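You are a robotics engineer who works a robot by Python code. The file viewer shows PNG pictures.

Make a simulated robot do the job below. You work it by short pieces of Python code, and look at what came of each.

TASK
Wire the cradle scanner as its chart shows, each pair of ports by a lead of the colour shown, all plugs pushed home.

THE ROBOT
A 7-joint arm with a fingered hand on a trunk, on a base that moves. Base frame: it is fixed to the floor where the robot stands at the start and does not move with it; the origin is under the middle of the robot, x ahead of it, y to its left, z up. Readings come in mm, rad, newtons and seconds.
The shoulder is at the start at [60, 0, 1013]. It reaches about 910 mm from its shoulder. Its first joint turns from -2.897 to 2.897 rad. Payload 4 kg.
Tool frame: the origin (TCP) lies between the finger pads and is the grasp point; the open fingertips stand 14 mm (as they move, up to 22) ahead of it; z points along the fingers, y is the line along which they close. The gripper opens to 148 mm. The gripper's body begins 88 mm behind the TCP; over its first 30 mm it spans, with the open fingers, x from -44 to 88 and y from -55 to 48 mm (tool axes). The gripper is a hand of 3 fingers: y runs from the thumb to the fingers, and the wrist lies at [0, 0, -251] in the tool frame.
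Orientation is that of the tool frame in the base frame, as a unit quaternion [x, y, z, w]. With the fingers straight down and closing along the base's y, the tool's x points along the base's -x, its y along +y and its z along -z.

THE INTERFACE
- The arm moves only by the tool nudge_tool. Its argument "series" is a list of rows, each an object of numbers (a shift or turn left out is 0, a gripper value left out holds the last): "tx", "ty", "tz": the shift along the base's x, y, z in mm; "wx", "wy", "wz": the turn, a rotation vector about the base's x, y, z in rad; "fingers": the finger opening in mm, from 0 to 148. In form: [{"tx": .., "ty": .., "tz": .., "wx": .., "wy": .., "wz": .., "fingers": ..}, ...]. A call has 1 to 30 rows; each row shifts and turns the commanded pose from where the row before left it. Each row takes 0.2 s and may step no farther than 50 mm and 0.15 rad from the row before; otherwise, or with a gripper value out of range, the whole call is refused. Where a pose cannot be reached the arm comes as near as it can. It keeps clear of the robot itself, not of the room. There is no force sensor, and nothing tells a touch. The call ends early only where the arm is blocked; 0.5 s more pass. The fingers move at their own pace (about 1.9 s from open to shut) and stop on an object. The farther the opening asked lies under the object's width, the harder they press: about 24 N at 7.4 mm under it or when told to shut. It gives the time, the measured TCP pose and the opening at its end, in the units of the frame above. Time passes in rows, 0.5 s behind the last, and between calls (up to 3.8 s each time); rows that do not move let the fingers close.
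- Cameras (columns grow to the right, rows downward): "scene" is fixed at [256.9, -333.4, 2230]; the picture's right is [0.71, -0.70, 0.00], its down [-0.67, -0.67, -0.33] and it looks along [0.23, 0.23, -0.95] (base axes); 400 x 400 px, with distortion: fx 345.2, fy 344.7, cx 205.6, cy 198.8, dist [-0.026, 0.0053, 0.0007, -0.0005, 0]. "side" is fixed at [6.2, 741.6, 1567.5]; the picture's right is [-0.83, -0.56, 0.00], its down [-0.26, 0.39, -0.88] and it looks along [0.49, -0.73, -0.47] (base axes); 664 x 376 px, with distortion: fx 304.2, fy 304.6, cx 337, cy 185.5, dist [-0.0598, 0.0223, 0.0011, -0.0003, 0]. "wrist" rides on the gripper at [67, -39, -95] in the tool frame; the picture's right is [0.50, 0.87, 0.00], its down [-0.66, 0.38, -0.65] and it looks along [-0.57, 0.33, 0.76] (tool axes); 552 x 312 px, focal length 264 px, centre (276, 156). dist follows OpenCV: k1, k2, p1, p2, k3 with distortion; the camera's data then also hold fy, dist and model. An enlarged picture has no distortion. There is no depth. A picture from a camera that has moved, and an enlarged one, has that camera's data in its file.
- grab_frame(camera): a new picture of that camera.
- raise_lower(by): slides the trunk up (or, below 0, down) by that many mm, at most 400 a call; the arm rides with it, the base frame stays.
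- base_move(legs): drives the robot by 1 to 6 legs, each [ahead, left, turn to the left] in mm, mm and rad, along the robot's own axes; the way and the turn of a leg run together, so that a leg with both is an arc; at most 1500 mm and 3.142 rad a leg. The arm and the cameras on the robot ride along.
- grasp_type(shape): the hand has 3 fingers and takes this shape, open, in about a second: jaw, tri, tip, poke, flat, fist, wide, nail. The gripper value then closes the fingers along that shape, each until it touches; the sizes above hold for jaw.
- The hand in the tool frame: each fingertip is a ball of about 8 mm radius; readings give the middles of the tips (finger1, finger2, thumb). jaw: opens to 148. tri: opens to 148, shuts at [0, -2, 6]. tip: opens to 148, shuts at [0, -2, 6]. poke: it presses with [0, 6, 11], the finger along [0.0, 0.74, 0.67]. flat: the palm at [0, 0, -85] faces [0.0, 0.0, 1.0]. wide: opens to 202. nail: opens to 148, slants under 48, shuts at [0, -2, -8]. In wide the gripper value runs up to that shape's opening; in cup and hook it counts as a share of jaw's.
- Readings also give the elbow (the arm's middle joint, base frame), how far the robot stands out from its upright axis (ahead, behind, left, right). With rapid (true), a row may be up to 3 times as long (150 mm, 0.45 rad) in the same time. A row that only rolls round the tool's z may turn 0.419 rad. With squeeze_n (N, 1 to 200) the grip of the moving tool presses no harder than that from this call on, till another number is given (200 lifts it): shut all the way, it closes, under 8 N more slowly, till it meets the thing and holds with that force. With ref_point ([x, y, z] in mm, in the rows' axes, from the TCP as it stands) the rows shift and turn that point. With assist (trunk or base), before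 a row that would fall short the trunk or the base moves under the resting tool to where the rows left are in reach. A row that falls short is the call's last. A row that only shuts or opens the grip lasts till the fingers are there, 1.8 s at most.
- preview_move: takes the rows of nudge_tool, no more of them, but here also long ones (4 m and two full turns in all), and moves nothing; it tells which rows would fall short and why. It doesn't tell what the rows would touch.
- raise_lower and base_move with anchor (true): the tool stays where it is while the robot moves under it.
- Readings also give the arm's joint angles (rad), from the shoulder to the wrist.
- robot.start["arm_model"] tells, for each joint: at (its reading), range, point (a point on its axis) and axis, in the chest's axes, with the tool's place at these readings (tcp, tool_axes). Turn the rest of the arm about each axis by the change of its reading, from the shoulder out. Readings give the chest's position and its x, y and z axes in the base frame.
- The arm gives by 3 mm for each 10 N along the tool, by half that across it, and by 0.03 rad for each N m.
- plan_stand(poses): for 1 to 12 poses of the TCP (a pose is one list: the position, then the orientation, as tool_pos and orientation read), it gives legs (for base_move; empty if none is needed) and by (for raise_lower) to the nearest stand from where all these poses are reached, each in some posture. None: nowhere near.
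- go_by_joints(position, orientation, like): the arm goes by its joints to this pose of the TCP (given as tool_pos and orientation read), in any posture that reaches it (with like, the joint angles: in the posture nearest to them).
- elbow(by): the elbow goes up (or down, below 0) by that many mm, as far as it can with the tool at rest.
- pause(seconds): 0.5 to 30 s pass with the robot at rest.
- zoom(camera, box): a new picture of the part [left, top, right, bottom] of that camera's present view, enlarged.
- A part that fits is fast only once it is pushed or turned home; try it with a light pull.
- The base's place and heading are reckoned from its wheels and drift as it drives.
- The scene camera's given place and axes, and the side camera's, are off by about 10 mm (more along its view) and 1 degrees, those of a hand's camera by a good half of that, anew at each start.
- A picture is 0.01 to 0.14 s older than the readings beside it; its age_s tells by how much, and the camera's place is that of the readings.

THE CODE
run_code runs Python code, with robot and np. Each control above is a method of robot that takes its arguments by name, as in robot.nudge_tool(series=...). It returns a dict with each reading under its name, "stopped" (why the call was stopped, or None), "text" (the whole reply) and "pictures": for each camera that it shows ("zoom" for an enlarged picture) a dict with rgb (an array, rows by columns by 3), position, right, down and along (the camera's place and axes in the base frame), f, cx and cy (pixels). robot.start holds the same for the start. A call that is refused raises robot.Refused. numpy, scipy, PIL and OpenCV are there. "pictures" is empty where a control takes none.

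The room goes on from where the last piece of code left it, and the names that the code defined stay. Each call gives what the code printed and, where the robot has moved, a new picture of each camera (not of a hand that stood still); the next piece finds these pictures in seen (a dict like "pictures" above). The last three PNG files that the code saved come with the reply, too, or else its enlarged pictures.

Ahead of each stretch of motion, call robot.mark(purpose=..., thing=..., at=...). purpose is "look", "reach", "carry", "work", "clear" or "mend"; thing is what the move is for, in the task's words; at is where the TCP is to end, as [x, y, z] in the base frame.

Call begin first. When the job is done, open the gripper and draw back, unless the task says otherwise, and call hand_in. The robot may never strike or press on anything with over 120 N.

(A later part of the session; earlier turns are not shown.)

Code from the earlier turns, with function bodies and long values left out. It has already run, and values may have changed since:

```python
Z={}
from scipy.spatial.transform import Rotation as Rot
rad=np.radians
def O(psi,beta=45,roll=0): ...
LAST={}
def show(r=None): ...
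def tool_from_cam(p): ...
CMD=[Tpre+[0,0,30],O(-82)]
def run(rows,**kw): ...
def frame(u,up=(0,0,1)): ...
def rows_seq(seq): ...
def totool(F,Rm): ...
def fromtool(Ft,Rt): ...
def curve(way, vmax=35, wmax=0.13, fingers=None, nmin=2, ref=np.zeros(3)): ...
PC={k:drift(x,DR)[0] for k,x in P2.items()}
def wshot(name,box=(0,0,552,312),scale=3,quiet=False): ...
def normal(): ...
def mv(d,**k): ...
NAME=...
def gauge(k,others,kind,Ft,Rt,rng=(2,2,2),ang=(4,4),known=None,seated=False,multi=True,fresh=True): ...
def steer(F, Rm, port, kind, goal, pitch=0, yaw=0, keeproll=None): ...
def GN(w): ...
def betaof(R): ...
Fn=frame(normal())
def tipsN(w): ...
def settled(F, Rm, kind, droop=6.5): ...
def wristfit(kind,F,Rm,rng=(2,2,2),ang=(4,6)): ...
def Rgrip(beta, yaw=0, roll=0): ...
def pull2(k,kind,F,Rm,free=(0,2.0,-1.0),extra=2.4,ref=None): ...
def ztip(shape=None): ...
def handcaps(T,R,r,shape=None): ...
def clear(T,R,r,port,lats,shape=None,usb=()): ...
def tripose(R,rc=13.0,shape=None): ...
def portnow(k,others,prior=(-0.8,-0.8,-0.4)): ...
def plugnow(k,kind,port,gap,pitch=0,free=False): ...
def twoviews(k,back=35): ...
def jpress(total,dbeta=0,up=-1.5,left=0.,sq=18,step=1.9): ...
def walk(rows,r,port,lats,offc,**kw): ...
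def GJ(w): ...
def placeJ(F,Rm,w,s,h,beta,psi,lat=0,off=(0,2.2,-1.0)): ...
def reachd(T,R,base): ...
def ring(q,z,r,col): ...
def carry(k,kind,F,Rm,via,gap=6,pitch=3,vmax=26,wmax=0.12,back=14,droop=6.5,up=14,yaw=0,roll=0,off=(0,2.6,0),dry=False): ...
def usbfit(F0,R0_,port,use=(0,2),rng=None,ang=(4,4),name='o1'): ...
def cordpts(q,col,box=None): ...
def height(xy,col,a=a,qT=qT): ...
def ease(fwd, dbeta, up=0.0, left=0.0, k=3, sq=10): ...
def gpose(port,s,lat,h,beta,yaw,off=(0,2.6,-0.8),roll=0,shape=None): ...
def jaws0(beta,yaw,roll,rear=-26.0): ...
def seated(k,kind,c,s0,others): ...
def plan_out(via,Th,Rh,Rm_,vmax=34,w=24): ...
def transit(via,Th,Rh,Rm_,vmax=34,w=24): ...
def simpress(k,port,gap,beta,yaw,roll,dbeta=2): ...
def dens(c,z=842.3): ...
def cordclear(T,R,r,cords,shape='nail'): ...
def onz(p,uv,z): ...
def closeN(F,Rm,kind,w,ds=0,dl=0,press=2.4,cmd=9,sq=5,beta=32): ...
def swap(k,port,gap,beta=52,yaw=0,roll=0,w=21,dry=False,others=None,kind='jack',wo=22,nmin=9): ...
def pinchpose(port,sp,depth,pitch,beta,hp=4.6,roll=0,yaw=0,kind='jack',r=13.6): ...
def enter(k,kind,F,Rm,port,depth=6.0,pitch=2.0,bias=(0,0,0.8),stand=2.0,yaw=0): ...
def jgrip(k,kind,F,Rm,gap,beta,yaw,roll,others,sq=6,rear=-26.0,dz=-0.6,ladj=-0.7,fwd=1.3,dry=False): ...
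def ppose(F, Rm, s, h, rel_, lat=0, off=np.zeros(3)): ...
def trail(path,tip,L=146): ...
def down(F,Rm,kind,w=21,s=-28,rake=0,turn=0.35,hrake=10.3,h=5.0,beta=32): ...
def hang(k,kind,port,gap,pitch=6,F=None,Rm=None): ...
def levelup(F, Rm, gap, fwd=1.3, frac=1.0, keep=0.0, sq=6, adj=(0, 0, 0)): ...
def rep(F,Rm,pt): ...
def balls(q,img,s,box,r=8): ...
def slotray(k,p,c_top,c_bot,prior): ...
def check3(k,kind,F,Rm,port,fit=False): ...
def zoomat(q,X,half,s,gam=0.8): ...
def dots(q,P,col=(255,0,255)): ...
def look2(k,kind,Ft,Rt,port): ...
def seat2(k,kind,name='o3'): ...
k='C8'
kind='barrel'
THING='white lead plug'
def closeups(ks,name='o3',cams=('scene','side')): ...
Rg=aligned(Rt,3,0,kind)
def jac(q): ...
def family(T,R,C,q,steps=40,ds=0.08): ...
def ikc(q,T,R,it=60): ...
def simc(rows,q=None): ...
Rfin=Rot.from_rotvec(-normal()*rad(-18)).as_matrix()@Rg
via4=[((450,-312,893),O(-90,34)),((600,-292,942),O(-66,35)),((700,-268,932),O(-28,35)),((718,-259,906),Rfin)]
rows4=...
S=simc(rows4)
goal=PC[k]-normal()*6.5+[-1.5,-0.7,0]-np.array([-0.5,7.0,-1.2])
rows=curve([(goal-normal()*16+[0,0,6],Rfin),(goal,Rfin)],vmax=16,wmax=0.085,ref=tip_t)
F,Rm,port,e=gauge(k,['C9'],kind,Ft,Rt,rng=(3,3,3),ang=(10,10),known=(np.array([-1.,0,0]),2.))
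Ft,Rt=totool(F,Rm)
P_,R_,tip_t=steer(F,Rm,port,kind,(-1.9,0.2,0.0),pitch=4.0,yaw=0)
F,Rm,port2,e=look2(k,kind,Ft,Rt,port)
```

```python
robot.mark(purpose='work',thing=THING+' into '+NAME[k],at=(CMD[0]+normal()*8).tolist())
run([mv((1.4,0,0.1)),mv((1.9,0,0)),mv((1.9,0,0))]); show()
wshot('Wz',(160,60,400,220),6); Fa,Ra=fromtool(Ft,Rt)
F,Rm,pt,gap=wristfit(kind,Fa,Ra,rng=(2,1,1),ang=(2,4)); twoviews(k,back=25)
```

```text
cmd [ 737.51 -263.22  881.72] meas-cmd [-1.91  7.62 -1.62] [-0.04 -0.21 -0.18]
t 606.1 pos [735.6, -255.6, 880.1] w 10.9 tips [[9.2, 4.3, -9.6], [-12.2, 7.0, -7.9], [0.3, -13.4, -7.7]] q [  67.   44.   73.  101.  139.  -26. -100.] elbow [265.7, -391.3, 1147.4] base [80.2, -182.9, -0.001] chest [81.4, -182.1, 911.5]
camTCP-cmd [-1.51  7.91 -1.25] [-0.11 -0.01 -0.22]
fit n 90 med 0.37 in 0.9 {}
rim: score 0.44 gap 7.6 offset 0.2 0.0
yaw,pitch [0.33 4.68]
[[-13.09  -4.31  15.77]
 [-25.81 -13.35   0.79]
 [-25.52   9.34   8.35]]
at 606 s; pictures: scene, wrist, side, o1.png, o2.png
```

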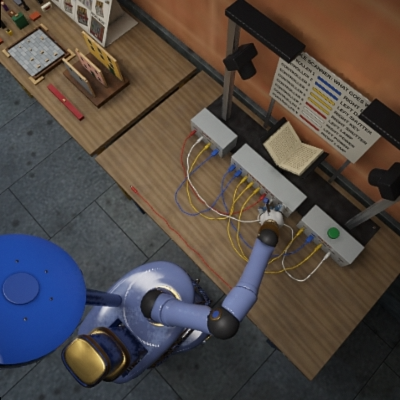

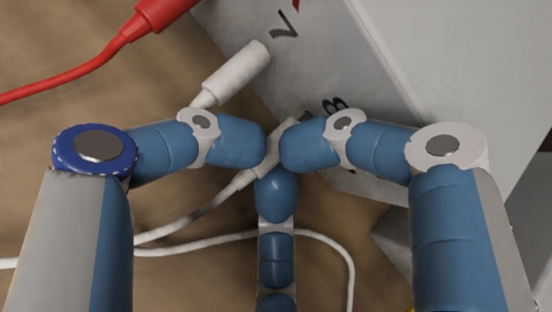

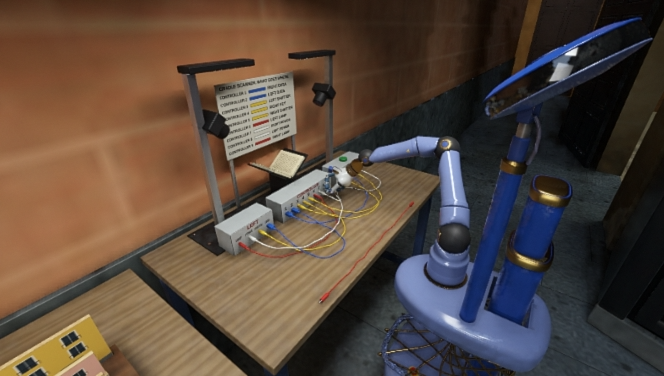

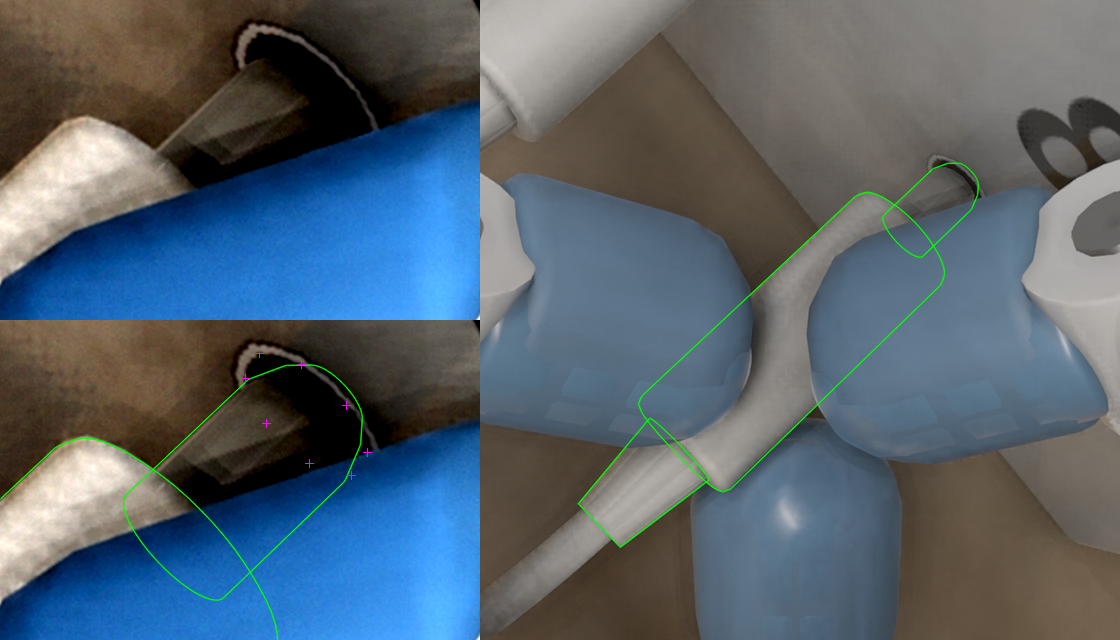

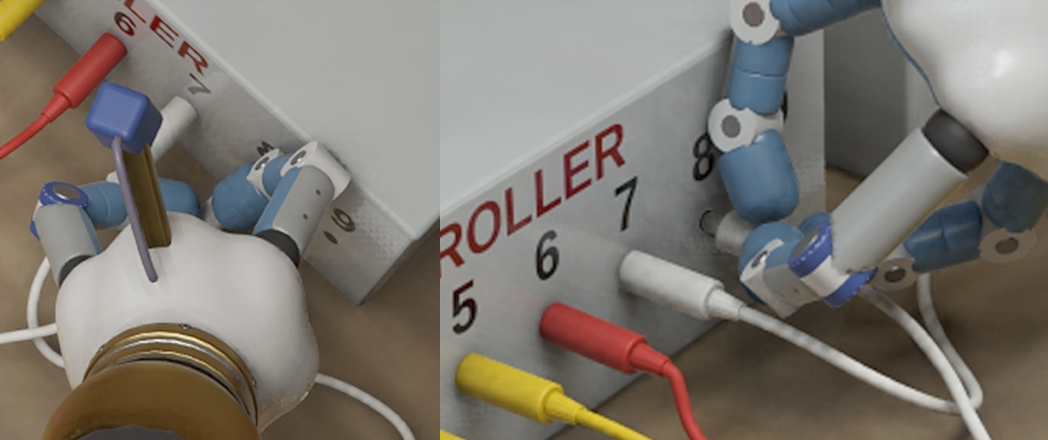

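```python
Ft,Rt=totool(F,Rm)
ease(3.8,6.5,up=-0.4,left=0.0,k=4,sq=8)
wshot('Wz',(160,60,400,220),6); Fa,Ra=fromtool(Ft,Rt)
F,Rm,pt,gap=wristfit(kind,Fa,Ra,rng=(3,2,2),ang=(4,8)); twoviews(k,back=25); print('beta',betaof(CMD[1]))
T,R=tool_from_cam(Z['Wz']); print(clear(T,R,13,pt,[36],'nail'),clear(T,R,16.5,pt,[36],'nail'))
```

```text
cmd [ 740.91 -263.64  882.4 ] meas-cmd [-0.71  6.74 -0.7 ] [ 0.02  0.23 -0.28]
t 607.4 pos [740.2, -256.9, 881.7] w 10.1 tips [[8.3, 4.9, -10.0], [-11.8, 7.7, -8.4], [0.1, -13.7, -9.3]] q [ 67.  41.  69. 106. 137. -14. -96.] elbow [260.8, -380.2, 1157.9] base [80.3, -182.9, -0.001] chest [81.4, -182.0, 911.5]
camTCP-cmd [-1.48  6.74 -1.06] [-0.11  0.24 -0.33]
fit n 91 med 0.46 in 0.96 {}
rim: score 0.50 gap 5.9 offset 0.2 0.0
yaw,pitch [1.44 7.11]
[[-12.54  -5.17  16.35]
 [-23.97 -13.29   1.59]
 [-24.34   9.9    9.49]]
beta 44.69919969443653
{36: (1.2, 0.4), 'table': 20.5, 'panel': -2.4} {36: (-0.0, -1.7), 'table': 18.4, 'panel': -4.8}
at 607 s; pictures: scene, wrist, side, o1.png, o2.png
```

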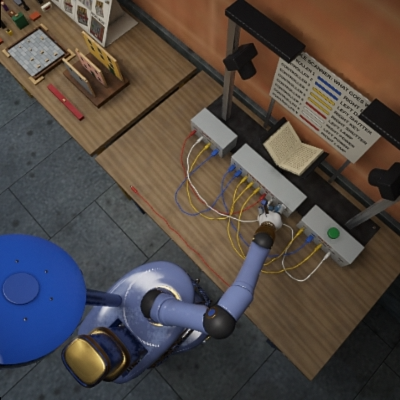

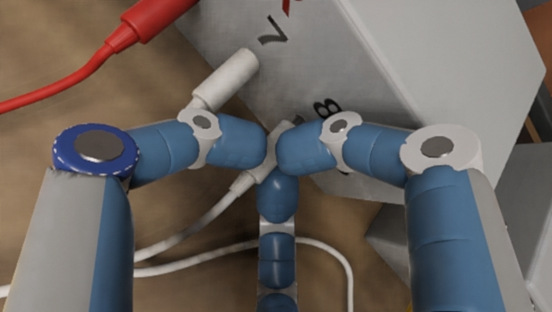

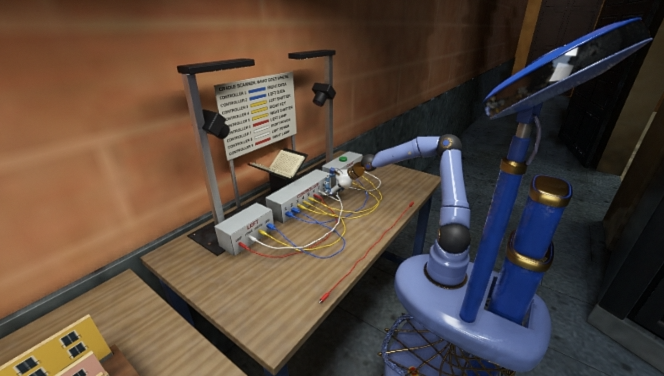

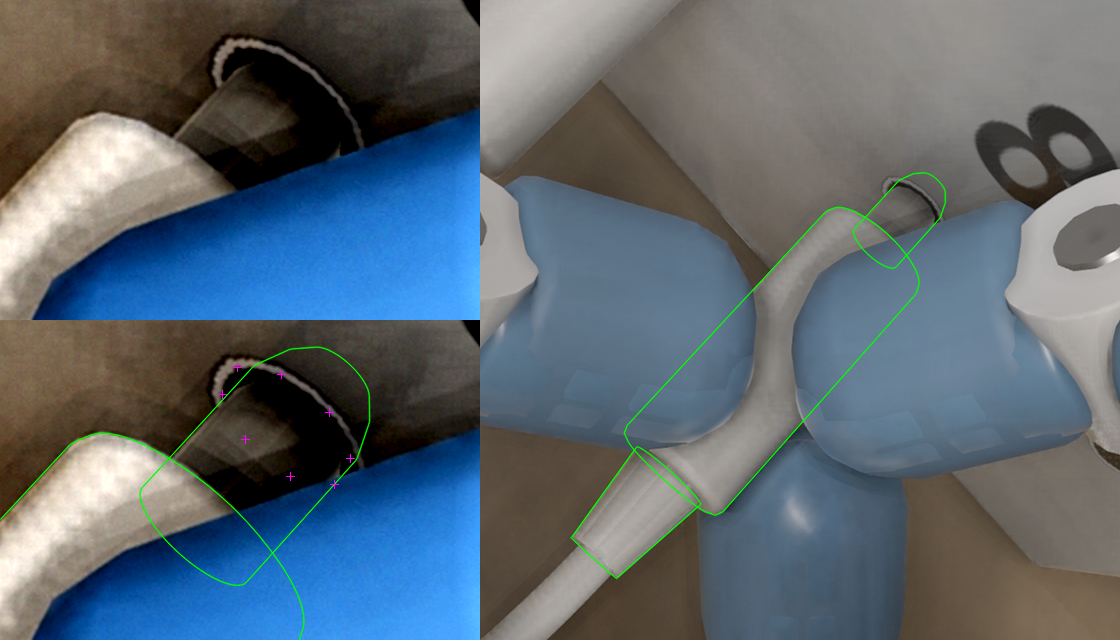

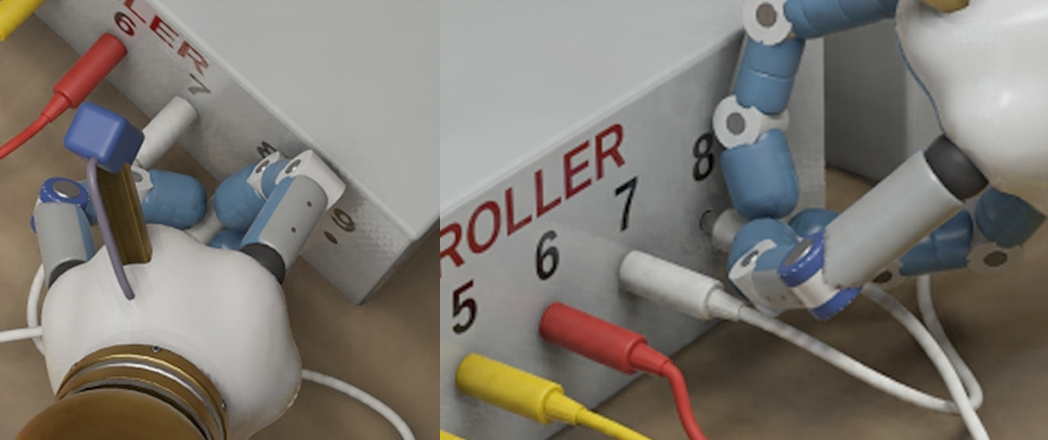

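```python
Ft,Rt=totool(F,Rm)
ease(1.9,0.8,up=1.4,left=0.5,k=3,sq=9)
wshot('Wz',(160,60,400,220),6); Fa,Ra=fromtool(Ft,Rt)
F,Rm,pt,gap=wristfit(kind,Fa,Ra,rng=(3,2,2),ang=(4,8)); twoviews(k,back=25); print('beta',betaof(CMD[1]))
T,R=tool_from_cam(Z['Wz']); print(clear(T,R,13,pt,[36],'nail'),clear(T,R,16.5,pt,[36],'nail'))
```

```text
cmd [ 742.77 -263.22  883.94] meas-cmd [-1.17  9.22 -1.04] [ 0.09  0.27 -0.17]
t 608.3 pos [741.6, -254.0, 882.9] w 10.2 tips [[8.3, 4.9, -10.0], [-11.8, 7.7, -8.4], [0.1, -13.7, -9.3]] q [ 67.  41.  69. 106. 137. -13. -95.] elbow [259.4, -379.8, 1157.8] base [80.2, -182.9, -0.001] chest [81.3, -182.1, 911.5]
camTCP-cmd [-1.86  8.36 -1.25] [-0.08  0.25 -0.17]
fit n 96 med 0.48 in 0.91 {}
rim: score 0.41 gap 5.8 offset 0.2 0.0
yaw,pitch [-0.26  3.92]
[[-11.91  -5.12  16.68]
 [-22.06 -13.48   1.14]
 [-23.63   9.65   9.05]]
beta 45.419371484111934
{36: (0.9, 0.8), 'table': 21.6, 'panel': -3.4} {36: (-0.3, -1.1), 'table': 19.4, 'panel': -5.8}
at 608 s; pictures: scene, wrist, side, o1.png, o2.png
```

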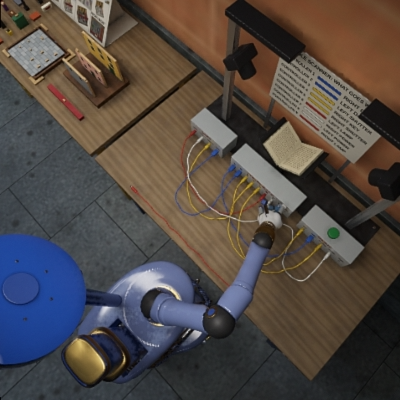

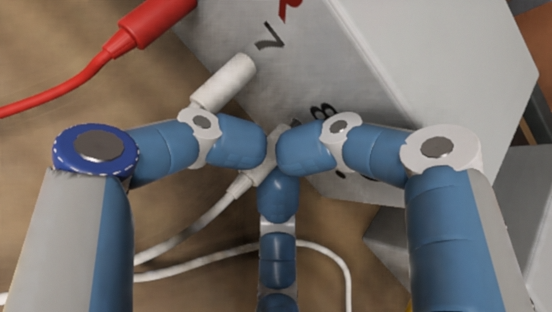

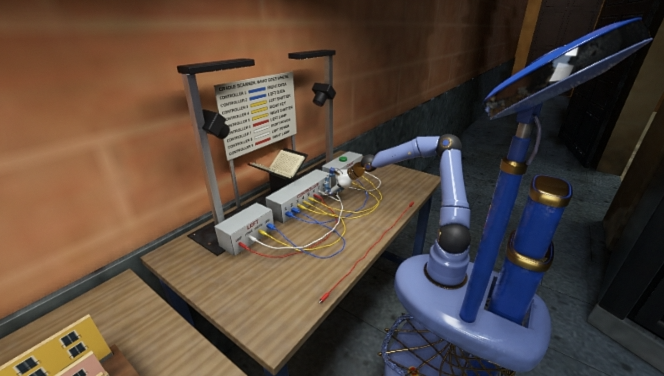

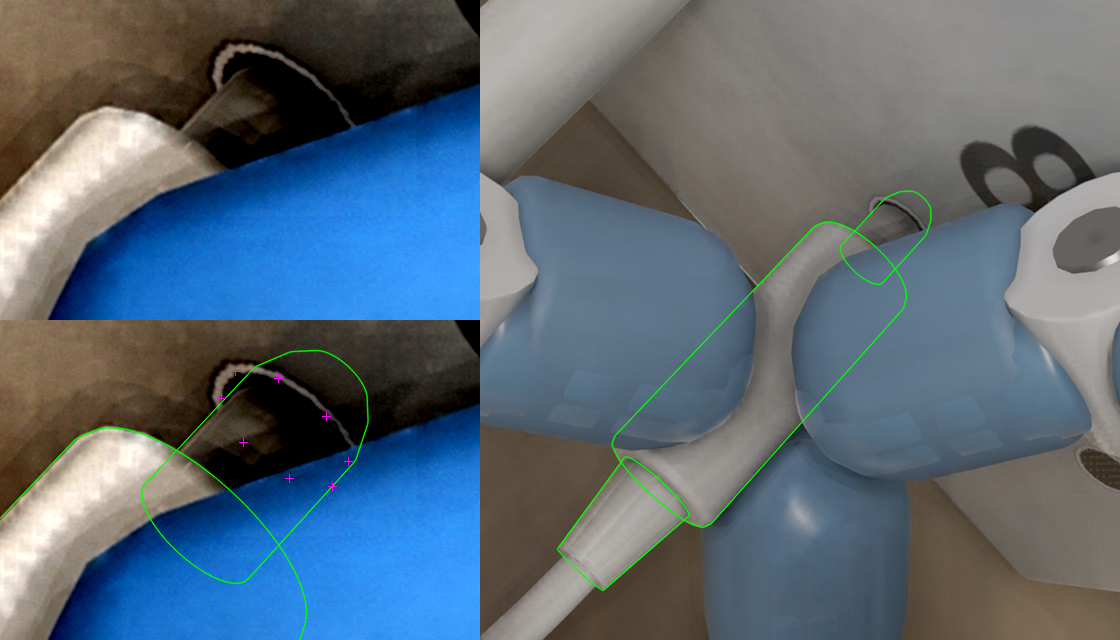

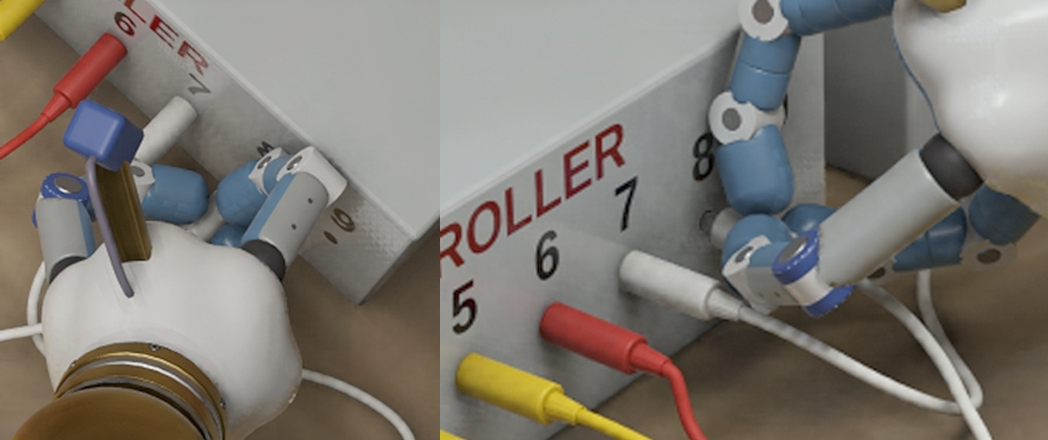

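```python
F2,R2,pt2,g2=hang(k,kind,pt,gap,F=F,Rm=Rm)
offc=np.array([-0.8,8.0,-1.2]); pc=PC[k]+np.array([-1.8,-0.4,-0.4])-(offc-np.array([0,2.6,-0.8]))
for beta,yaw,roll in((52,-4,-14),(52,-6,-10),(53,-8,-6)):
    r1,r2=swap(k,pc,gap,beta=beta,yaw=yaw,roll=roll,w=20,dry=True,kind=kind,wo=17,nmin=10); S=simc(r1+r2); print(S[::2,:7].round(0).tolist())
    s0=jaws0(beta,yaw,roll); Tg,Rg_=gpose(PC[k],s0,0,0,beta,yaw,off=(0,0,0),roll=roll,shape='jaw')
    print(beta,yaw,roll,clear(Tg-normal()*5.5-[0,0,4.5],Rg_,17.7,PC[k],[36],'jaw'),clear(Tg+normal()*1,Rg_,13.5,PC[k],[36],'jaw'))
walk(r1[:3],16.5,pt,[36],offc,shape='nail')
```

```text
camTCP-cmd [-1.86  8.36 -1.25] [-0.08  0.25 -0.17]
rim: score 0.41 gap 5.8 offset 0.2 0.0
ring 5.799999999999999 [-2.92  0.2   0.21]
fit n 113 med 0.46 in 0.9 {}
face [-5.81 -0.17 -0.37] yaw,pitch [-0.32  3.72] grip pt [-29.75  -0.04  -1.93]
[[-11.94  -5.14  16.61]
 [-22.03 -13.51   1.03]
 [-23.65   9.62   8.95]]
6 11 [[85.0, 30.0, 85.0, 114.0, 138.0, -18.0, -99.0], [75.0, 34.0, 72.0, 114.0, 136.0, -6.0, -96.0]] max step 3.6
[[70.0, 41.0, 71.0, 107.0, 137.0, -15.0, -97.0], [76.0, 37.0, 76.0, 110.0, 137.0, -16.0, -98.0], [83.0, 32.0, 83.0, 114.0, 138.0, -17.0, -99.0], [84.0, 31.0, 84.0, 114.0, 138.0, -17.0, -99.0], [83.0, 31.0, 82.0, 115.0, 138.0, -14.0, -98.0], [81.0, 32.0, 79.0, 115.0, 137.0, -11.0, -97.0], [79.0, 33.0, 77.0, 115.0, 137.0, -8.0, -96.0], [77.0, 33.0, 74.0, 115.0, 137.0, -7.0, -96.0], [75.0, 34.0, 72.0, 114.0, 136.0, -6.0, -96.0]]
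52 -4 -14 {36: (2.5, -1.6), 'table': 17.7, 'panel': 7.1} {36: (3.8, 3.7), 'table': 24.7, 'panel': 3.1}
6 11 [[85.0, 31.0, 85.0, 114.0, 137.0, -18.0, -101.0], [74.0, 33.0, 71.0, 114.0, 134.0, -6.0, -97.0]] max step 3.6
[[70.0, 41.0, 71.0, 107.0, 137.0, -15.0, -97.0], [76.0, 37.0, 77.0, 110.0, 137.0, -16.0, -98.0], [83.0, 32.0, 83.0, 114.0, 137.0, -18.0, -100.0], [84.0, 31.0, 85.0, 114.0, 137.0, -18.0, -101.0], [82.0, 31.0, 82.0, 115.0, 136.0, -15.0, -100.0], [80.0, 32.0, 79.0, 115.0, 136.0, -12.0, -99.0], [78.0, 32.0, 76.0, 115.0, 135.0, -8.0, -98.0], [76.0, 32.0, 73.0, 115.0, 135.0, -7.0, -98.0], [74.0, 33.0, 71.0, 114.0, 134.0, -6.0, -97.0]]
52 -6 -10 {36: (3.1, -2.2), 'table': 18.9, 'panel': 6.7} {36: (3.5, 3.0), 'table': 25.7, 'panel': 2.7}
6 11 [[85.0, 31.0, 85.0, 115.0, 136.0, -17.0, -102.0], [72.0, 31.0, 69.0, 115.0, 132.0, -4.0, -98.0]] max step 3.7
[[70.0, 41.0, 71.0, 107.0, 137.0, -15.0, -97.0], [76.0, 37.0, 77.0, 111.0, 136.0, -16.0, -99.0], [83.0, 32.0, 83.0, 114.0, 136.0, -17.0, -102.0], [85.0, 31.0, 85.0, 115.0, 135.0, -16.0, -102.0], [82.0, 31.0, 82.0, 115.0, 135.0, -13.0, -101.0], [80.0, 31.0, 78.0, 116.0, 134.0, -10.0, -100.0], [78.0, 30.0, 75.0, 116.0, 133.0, -7.0, -99.0], [75.0, 31.0, 71.0, 115.0, 133.0, -5.0, -99.0], [72.0, 31.0, 69.0, 115.0, 132.0, -4.0, -98.0]]
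53 -8 -6 {36: (4.1, -3.1), 'table': 19.9, 'panel': 6.7} {36: (3.4, 1.9), 'table': 26.4, 'panel': 2.7}
{36: (6.8, 4.4), 'table': 23.7, 'panel': -0.4}
{36: (20.0, 14.1), 'table': 34.2, 'panel': 12.3}
{36: (32.5, 23.6), 'table': 46.3, 'panel': 27.2}
at 608 s; pictures: scene, wrist, side, o2.png
```

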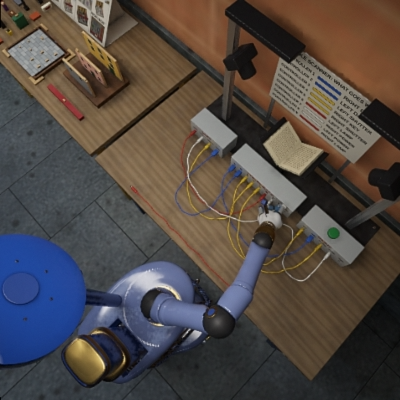

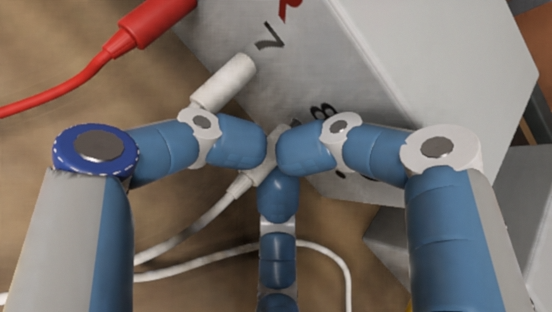

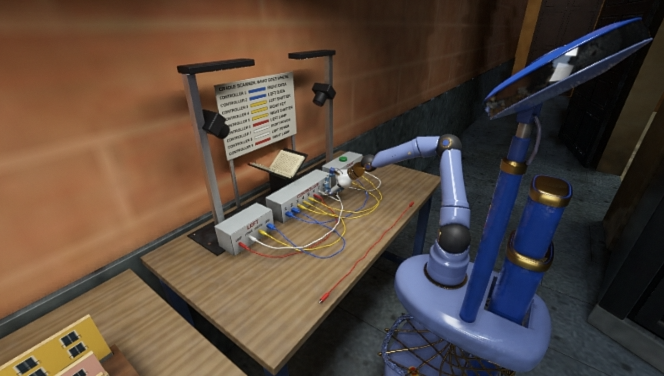

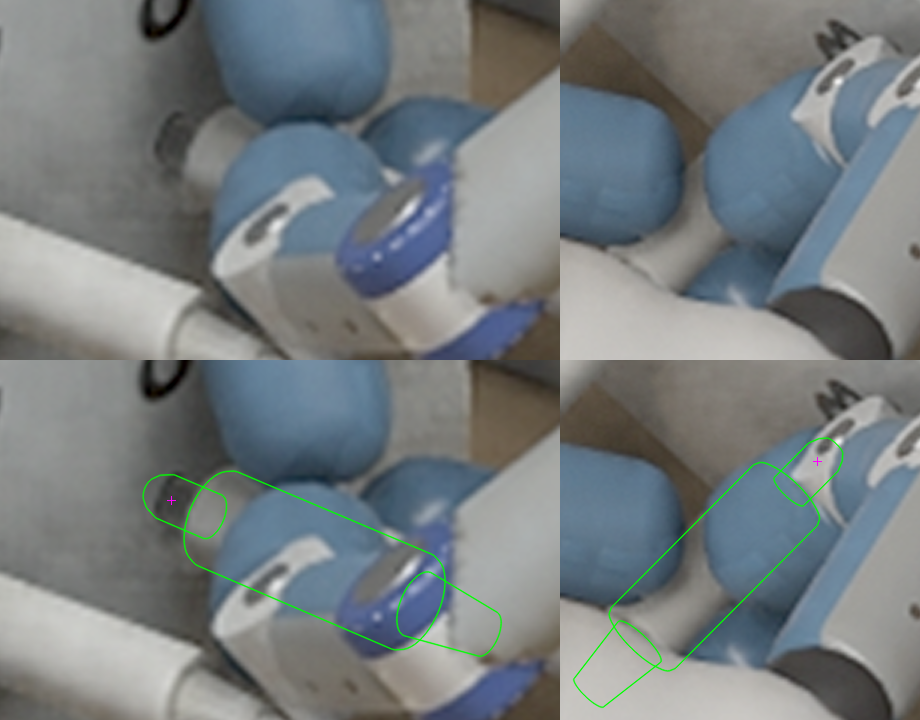

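```python
T,R=tool_from_cam(Z['Wz']); axp=F2+R2[:,0]*-23-(T-CMD[0]); seq=[]
for f in(0.5,1.0):
    D=Rot.from_rotvec(-normal()*rad(-5*f)).as_matrix(); seq.append((axp+D@(CMD[0]-axp)+Fn@np.array([0.2,-0.3,-1.5])*f,D@CMD[1],None))
run(rows_seq(seq)); show()
wshot('Wz',(160,60,400,220),6); F,Rm,pt,gap=wristfit(kind,F2,R2,rng=(2,2,2),ang=(4,4))
```

```text
cmd [ 742.96 -263.88  882.36] meas-cmd [-2.16  8.98 -0.46] [-0.17  0.1  -0.18]
t 609.1 pos [740.8, -254.9, 881.9] w 10.2 tips [[6.8, 4.4, -11.5], [-10.6, 8.5, -7.6], [0.1, -13.7, -9.3]] q [ 70.  45.  72. 106. 138. -14. -96.] elbow [258.5, -400.7, 1143.7] base [80.3, -182.9, -0.001] chest [81.4, -182.1, 911.5]
camTCP-cmd [-1.59  7.8  -1.12] [-0.24  0.14 -0.22]
fit n 92 med 0.42 in 0.89 {}
rim: score 0.43 gap 6.1 offset 0.2 -0.4
yaw,pitch [-0.1   3.75]
[[-13.83  -6.63  15.23]
 [-20.23 -13.45  -0.5 ]
 [-23.22   9.18   8.95]]
at 609 s; pictures: scene, wrist, side, o1.png
```

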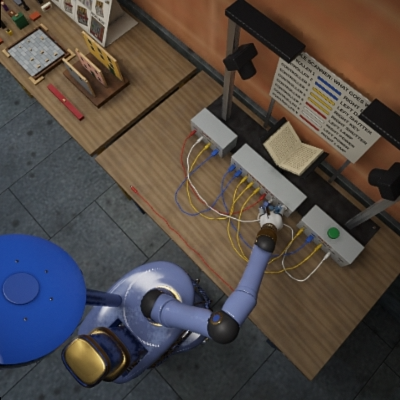

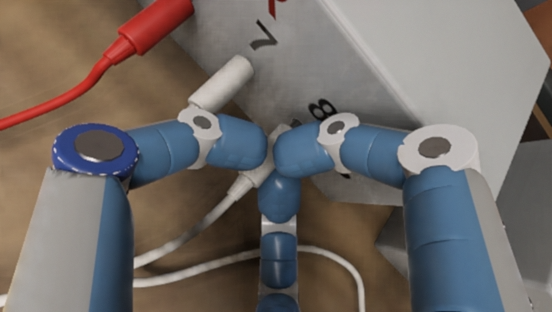

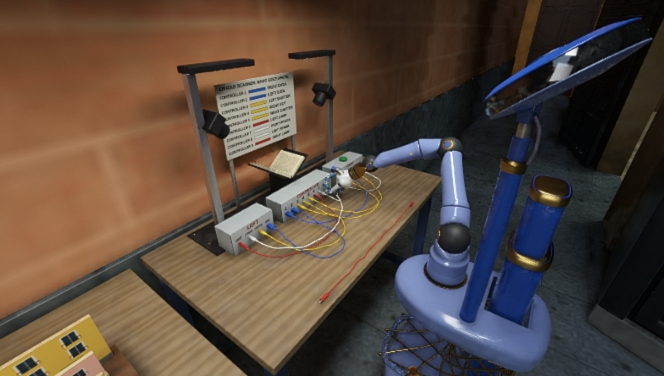

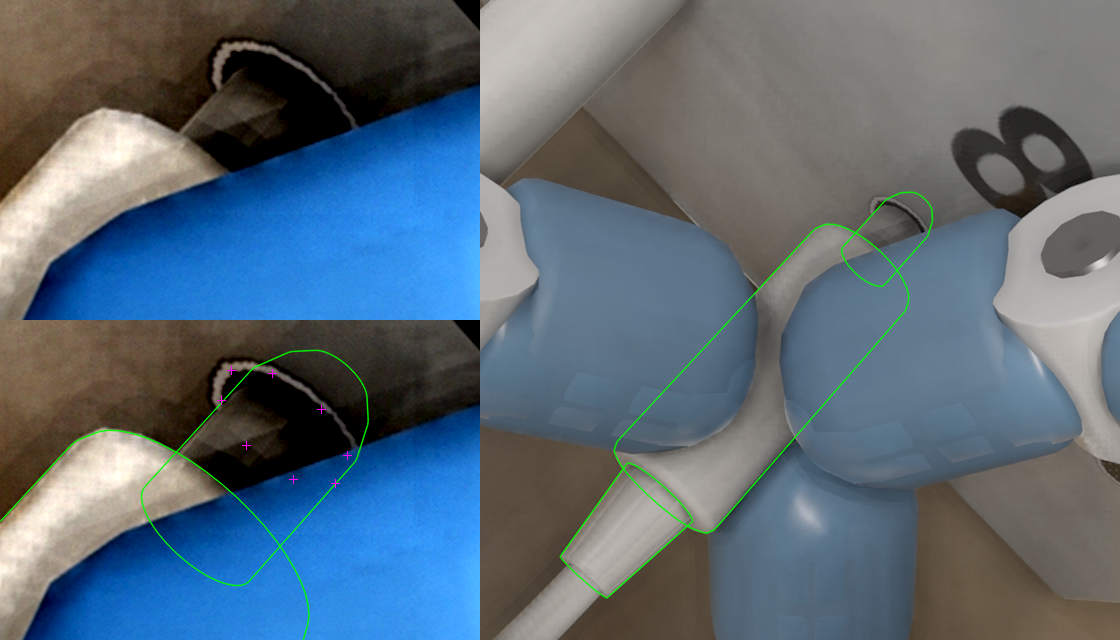

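```python
robot.mark(purpose='clear',thing=THING+': change to the pressing grip',at=(CMD[0]+[-50,0,55]).tolist())
run([mv((0,-0.2,-0.9)),dict(fingers=17.5)]); show()
wshot('Wz',(160,60,400,220),6); F,Rm,pt,gap=wristfit(kind,F,Rm,rng=(2,2,2),ang=(4,8)); twoviews(k,back=25)
```

```text
cmd [ 742.95 -264.08  881.46] meas-cmd [-0.85  8.58 -0.86] [-0.05  0.02 -0.14]
t 610.6 pos [742.1, -255.5, 880.6] w 15.5 tips [[8.2, 4.2, -12.2], [-13.1, 10.6, -8.4], [-0.4, -15.5, -8.3]] q [ 70.  45.  72. 106. 137. -13. -96.] elbow [257.3, -402.0, 1139.4] base [80.2, -182.9, -0.001] chest [81.2, -182.1, 911.5]
camTCP-cmd [-1.18  7.25 -0.07] [-0.09 -0.14 -0.27]
fit n 97 med 0.45 in 0.94 {}
rim: score 0.47 gap 6.1 offset 0.0 0.0
yaw,pitch [-1.69  8.18]
[[-11.55  -7.41  17.3 ]
 [-20.62 -17.45  -0.76]
 [-22.6    9.68   9.36]]
at 611 s; pictures: scene, wrist, side, o1.png, o2.png
```

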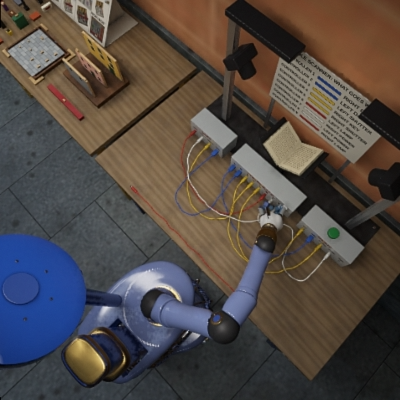

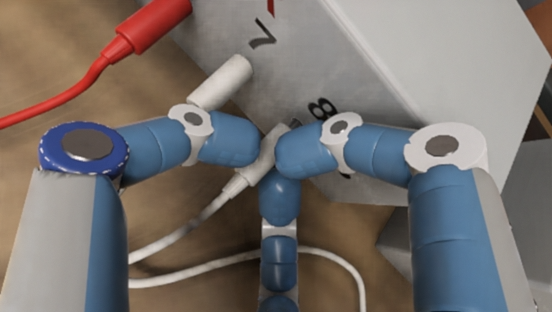

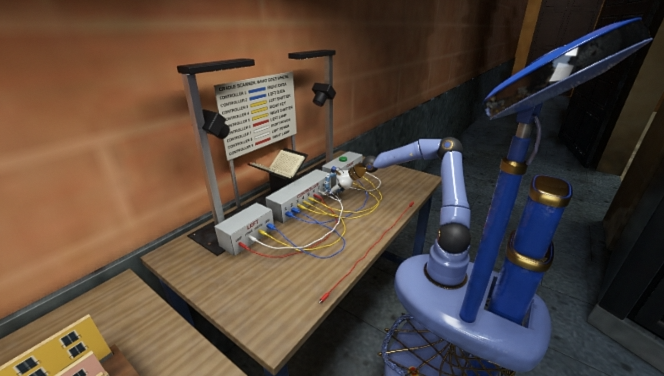

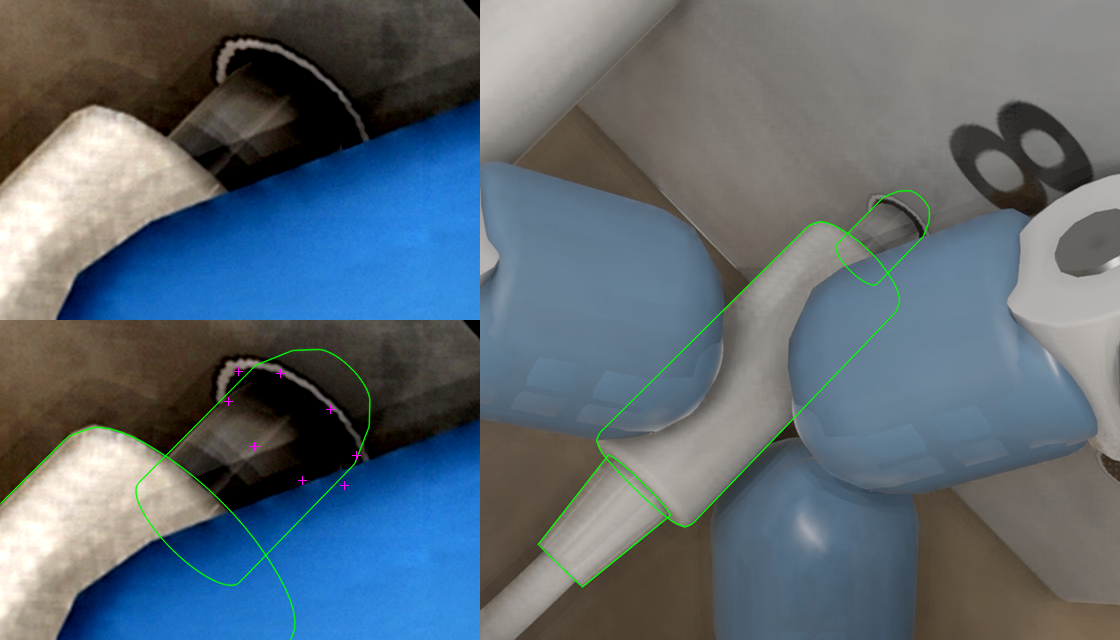

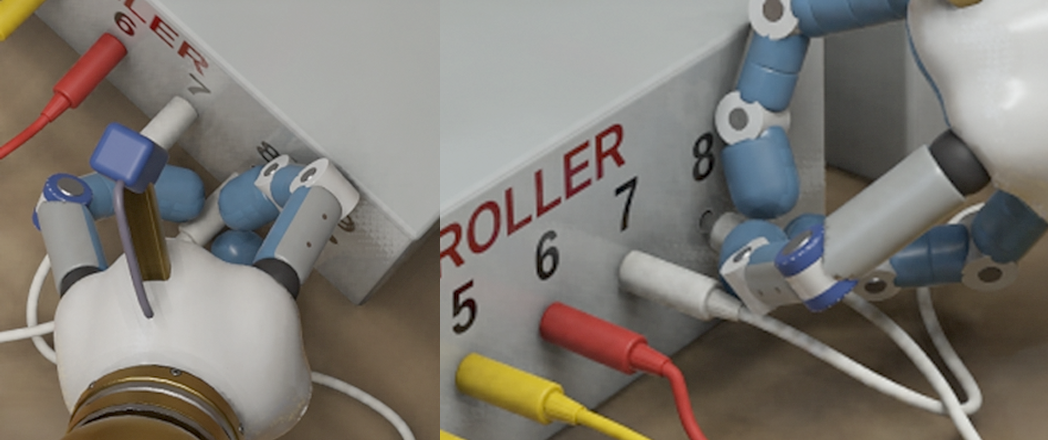

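```python
def Rnail(beta,roll,yaw=0): return Rgrip(beta,yaw,roll)
T,R=tool_from_cam(Z['Wz']); offc=np.array([-0.8,7.9,-0.6]); A=frame(Rm[:,0])
print('tips now',((T+tipsN(17.5)@R.T)-F)@A)
for beta,roll in((52,-23),(50,-23),(52,-27)):
    Rn=Rnail(beta,roll); G=F+A@np.array([-35.8,0,0.0]); Tn=G-Rn@GN(17.5)
    print(beta,roll,'open',(((Tn+tipsN(17.5)@Rn.T)-F)@A).round(1).tolist(),'closed',(((Tn+tipsN(7.5)@Rn.T)-F)@A).round(1).tolist())
    Gh=pt+Fn@np.array([-34.,0,1.5]); Rh_=Rnail(beta-4,roll)
    print('   ',clear(Tn,Rn,16.6,pt,[36],'nail'),clear(Tn,Rn,11.6,pt,[36],'nail'),'home',clear(Gh-Rh_@GN(7.5),Rh_,11.6,pt,[36],'nail'))
```

```text
tips now [[ -3.26  -8.37  18.7 ]
 [-22.27 -15.64  -1.73]
 [-22.73  10.87   9.63]]
52 -23 open [[-17.8, -7.2, 15.7], [-36.2, -13.3, -5.6], [-35.4, 13.3, 5.6]] closed [[-21.4, -5.8, 12.6], [-34.3, -10.0, -2.4], [-33.7, 8.6, 5.5]]
    {36: (2.5, -6.2), 'table': 8.0, 'panel': 9.3} {36: (4.3, -3.5), 'table': 9.6, 'panel': 12.4} home {36: (3.4, 1.6), 'table': 18.0, 'panel': 3.9}
50 -23 open [[-17.2, -7.0, 15.1], [-36.2, -13.3, -5.6], [-35.4, 13.3, 5.6]] closed [[-20.9, -5.6, 12.1], [-34.2, -10.0, -2.4], [-33.6, 8.6, 5.5]]
    {36: (2.7, -5.7), 'table': 8.9, 'panel': 7.8} {36: (4.4, -3.1), 'table': 10.9, 'panel': 11.0} home {36: (3.8, 2.1), 'table': 19.0, 'panel': 2.6}
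52 -27 open [[-17.8, -8.5, 15.1], [-36.4, -12.8, -6.5], [-35.2, 12.8, 6.5]] closed [[-21.4, -6.8, 12.1], [-34.4, -9.8, -3.1], [-33.6, 8.1, 6.1]]
    {36: (3.2, -3.9), 'table': 4.7, 'panel': 9.3} {36: (5.0, -1.6), 'table': 6.3, 'panel': 12.4} home {36: (5.0, 3.7), 'table': 14.7, 'panel': 3.9}
at 611 s; pictures: none, as the robot has not moved
```

```python
Rn=Rnail(51,-22); G=F+A@np.array([-36.2,0.3,1.0]); Tn=G-Rn@GN(17.5)-offc
Rmid=Rnail(48,-22.5); Tmid=F+A@np.array([-31,0,5.0])-Rmid@GN(17.5)-offc
rows=curve([(Tmid,Rmid),(Tn,Rn)],vmax=4.5,wmax=0.06); print(np.round([[w['tx'],w['ty'],w['tz']] for w in rows],1).tolist()); print(simc(rows)[-1].round(0))
robot.mark(purpose='reach',thing=THING+' in '+NAME[k]+': by its shoulder',at=Tn.tolist())
run(rows); show(); wshot('Wz',(160,60,400,220),6)
F,Rm,pt,gap=wristfit(kind,F,Rm,rng=(2,2,2),ang=(4,8)); twoviews(k,back=30)
T,R=tool_from_cam(Z['Wz']); A=frame(Rm[:,0]); print('closed tips',(((T+tipsN(7.5)@R.T)-F)@A).round(1).tolist())
```

```text
[[-2.1, 0.5, 0.1], [-3.8, 0.8, 0.1], [-3.4, 0.4, -0.0], [-2.9, 0.2, -2.3], [-1.3, 0.0, -1.8]]
[  70.   38.   67.  112.  137.   -4.  -91.    0.  249. -374. 1169.]
cmd [ 729.52 -262.16  877.52] meas-cmd [-0.32  7.46 -0.52] [ 0.19  0.19 -0.26]
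t 611.9 pos [729.2, -254.7, 877.0] w 16.9 tips [[13.7, 7.7, -8.0], [-13.8, 8.9, -7.4], [0.2, -16.9, -7.9]] q [ 68.  37.  66. 112. 138.  -4. -90.] elbow [250.6, -368.3, 1172.1] base [80.3, -182.9, -0.001] chest [81.6, -182.1, 911.5]
camTCP-cmd [-0.45  7.4   0.72] [ 0.14  0.22 -0.25]
fit n 101 med 0.02 in 0.93 {}
rim: score 0.55 gap 5.9 offset -0.2 0.0
yaw,pitch [-1.76  8.69]
[[-17.7   -7.57  18.33]
 [-35.   -14.71  -1.86]
 [-34.91  12.55   9.05]]
closed tips [[-20.9, -6.7, 15.9], [-34.1, -11.2, 1.4], [-33.5, 7.5, 9.0]]
at 612 s; pictures: scene, wrist, side, o1.png, o2.png
```

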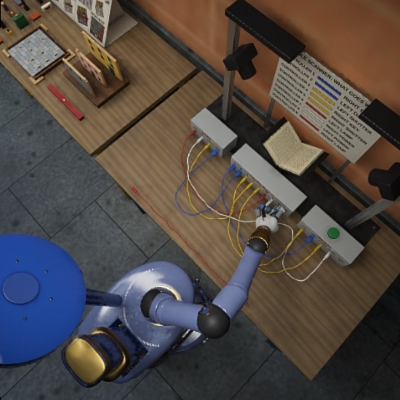

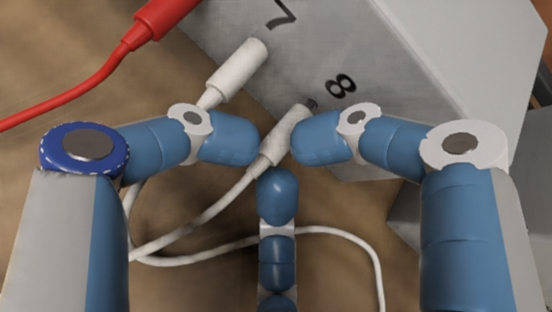

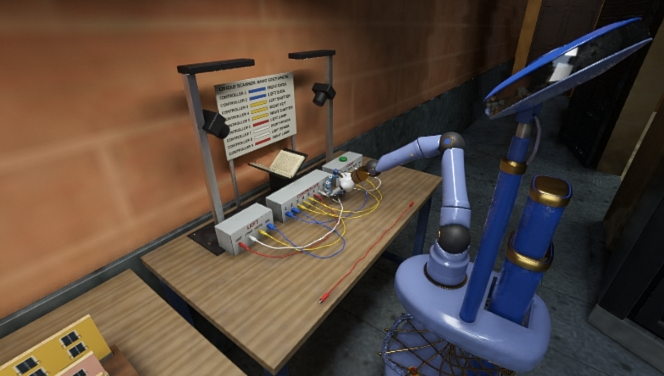

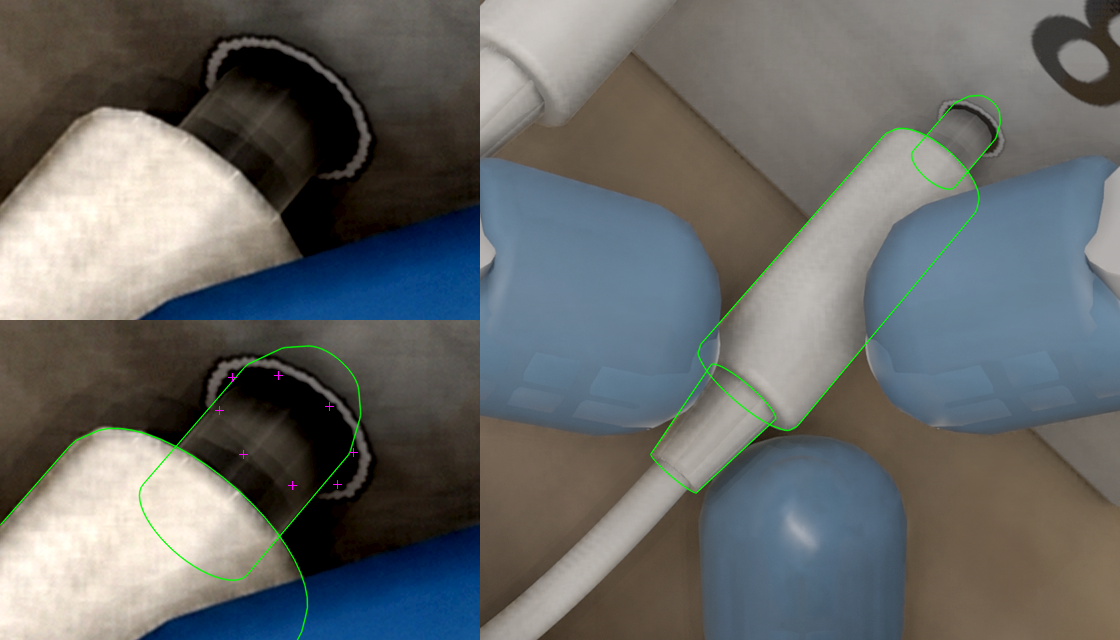

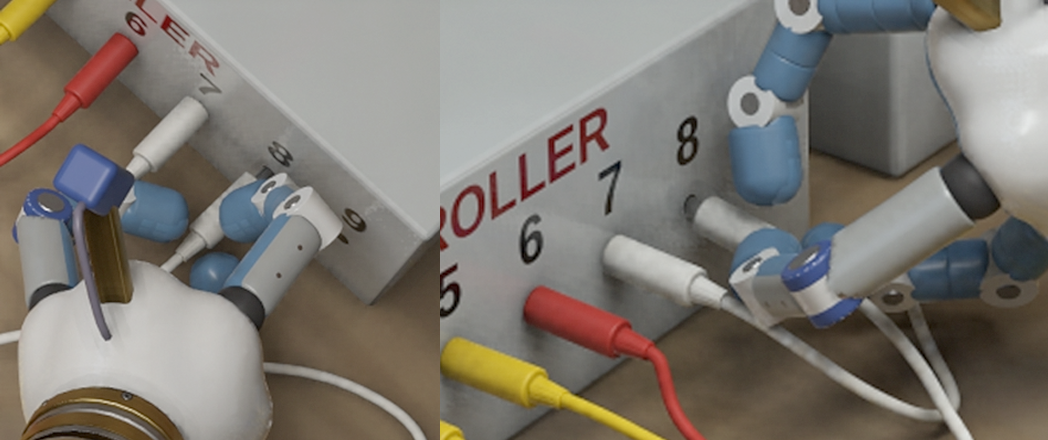

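```python
d=A@np.array([-0.6,1.3,-3.5])
robot.mark(purpose='work',thing=THING+': press it home in '+NAME[k],at=(CMD[0]+normal()*10).tolist())
run([dict(zip(('tx','ty','tz'),map(float,d*f))) for f in(0.5,0.5)]); wshot('Wz',(160,60,400,220),6)
F,Rm,pt,gap=wristfit(kind,F,Rm,rng=(2,2,2),ang=(2,4)); T,R=tool_from_cam(Z['Wz']); A=frame(Rm[:,0]); ct=((T+tipsN(7.5)@R.T)-F)@A; print('closed tips',ct.round(1).tolist())
mid=ct[1:].mean(0); hh=mid[2]*np.cos(rad(22))-mid[1]*np.sin(rad(22)); print('h',hh,'s',mid[0])
if hh<2.8 and -36.5<mid[0]<-32.5:
    run([dict(fingers=6)],squeeze_n=6); show(); wshot('Wz',(160,60,400,220),6)
    F,Rm,pt,gap=wristfit(kind,F,Rm,rng=(2,2,2),ang=(4,8)); twoviews(k,back=30)
```

```text
cmd [ 729.52 -260.85  873.97] meas-cmd [ 0.08  8.85 -0.17] [ 0.19  0.19 -0.26]
camTCP-cmd [-0.63  8.33  0.39] [ 0.19  0.17 -0.19]
fit n 121 med 0.02 in 0.95 {}
rim: score 0.54 gap 5.9 offset -0.2 0.0
yaw,pitch [-1.86  8.48]
[[-18.76  -5.75  14.81]
 [-35.96 -12.91  -5.46]
 [-35.99  14.33   5.48]]
closed tips [[-21.9, -4.9, 12.4], [-35.1, -9.4, -2.2], [-34.5, 9.3, 5.4]]
h 1.5370150567150793 s -34.82303276905958
cmd [ 729.52 -260.85  873.97] meas-cmd [-1.02  7.95 -0.07] [ 0.23  0.3  -0.1 ]
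t 613.6 pos [728.5, -252.9, 873.9] w 8.1 tips [[7.6, 4.5, -10.2], [-10.1, 6.5, -8.2], [0.5, -12.8, -7.9]] q [ 68.  36.  65. 113. 138.  -3. -89.] elbow [250.7, -365.7, 1175.4] base [80.2, -182.9, -0.001] chest [81.3, -182.0, 911.5]
camTCP-cmd [-2.14  8.55  0.7 ] [ 0.16  0.16 -0.24]
fit n 88 med 0.43 in 0.82 {}
rim: score 0.59 gap 6.6 offset 0.0 0.0
yaw,pitch [-6.89 10.1 ]
[[-21.36  -8.34   6.05]
 [-30.83 -14.32  -7.95]
 [-31.89   6.13   0.16]]
at 614 s; pictures: scene, wrist, side, o1.png, o2.png
```

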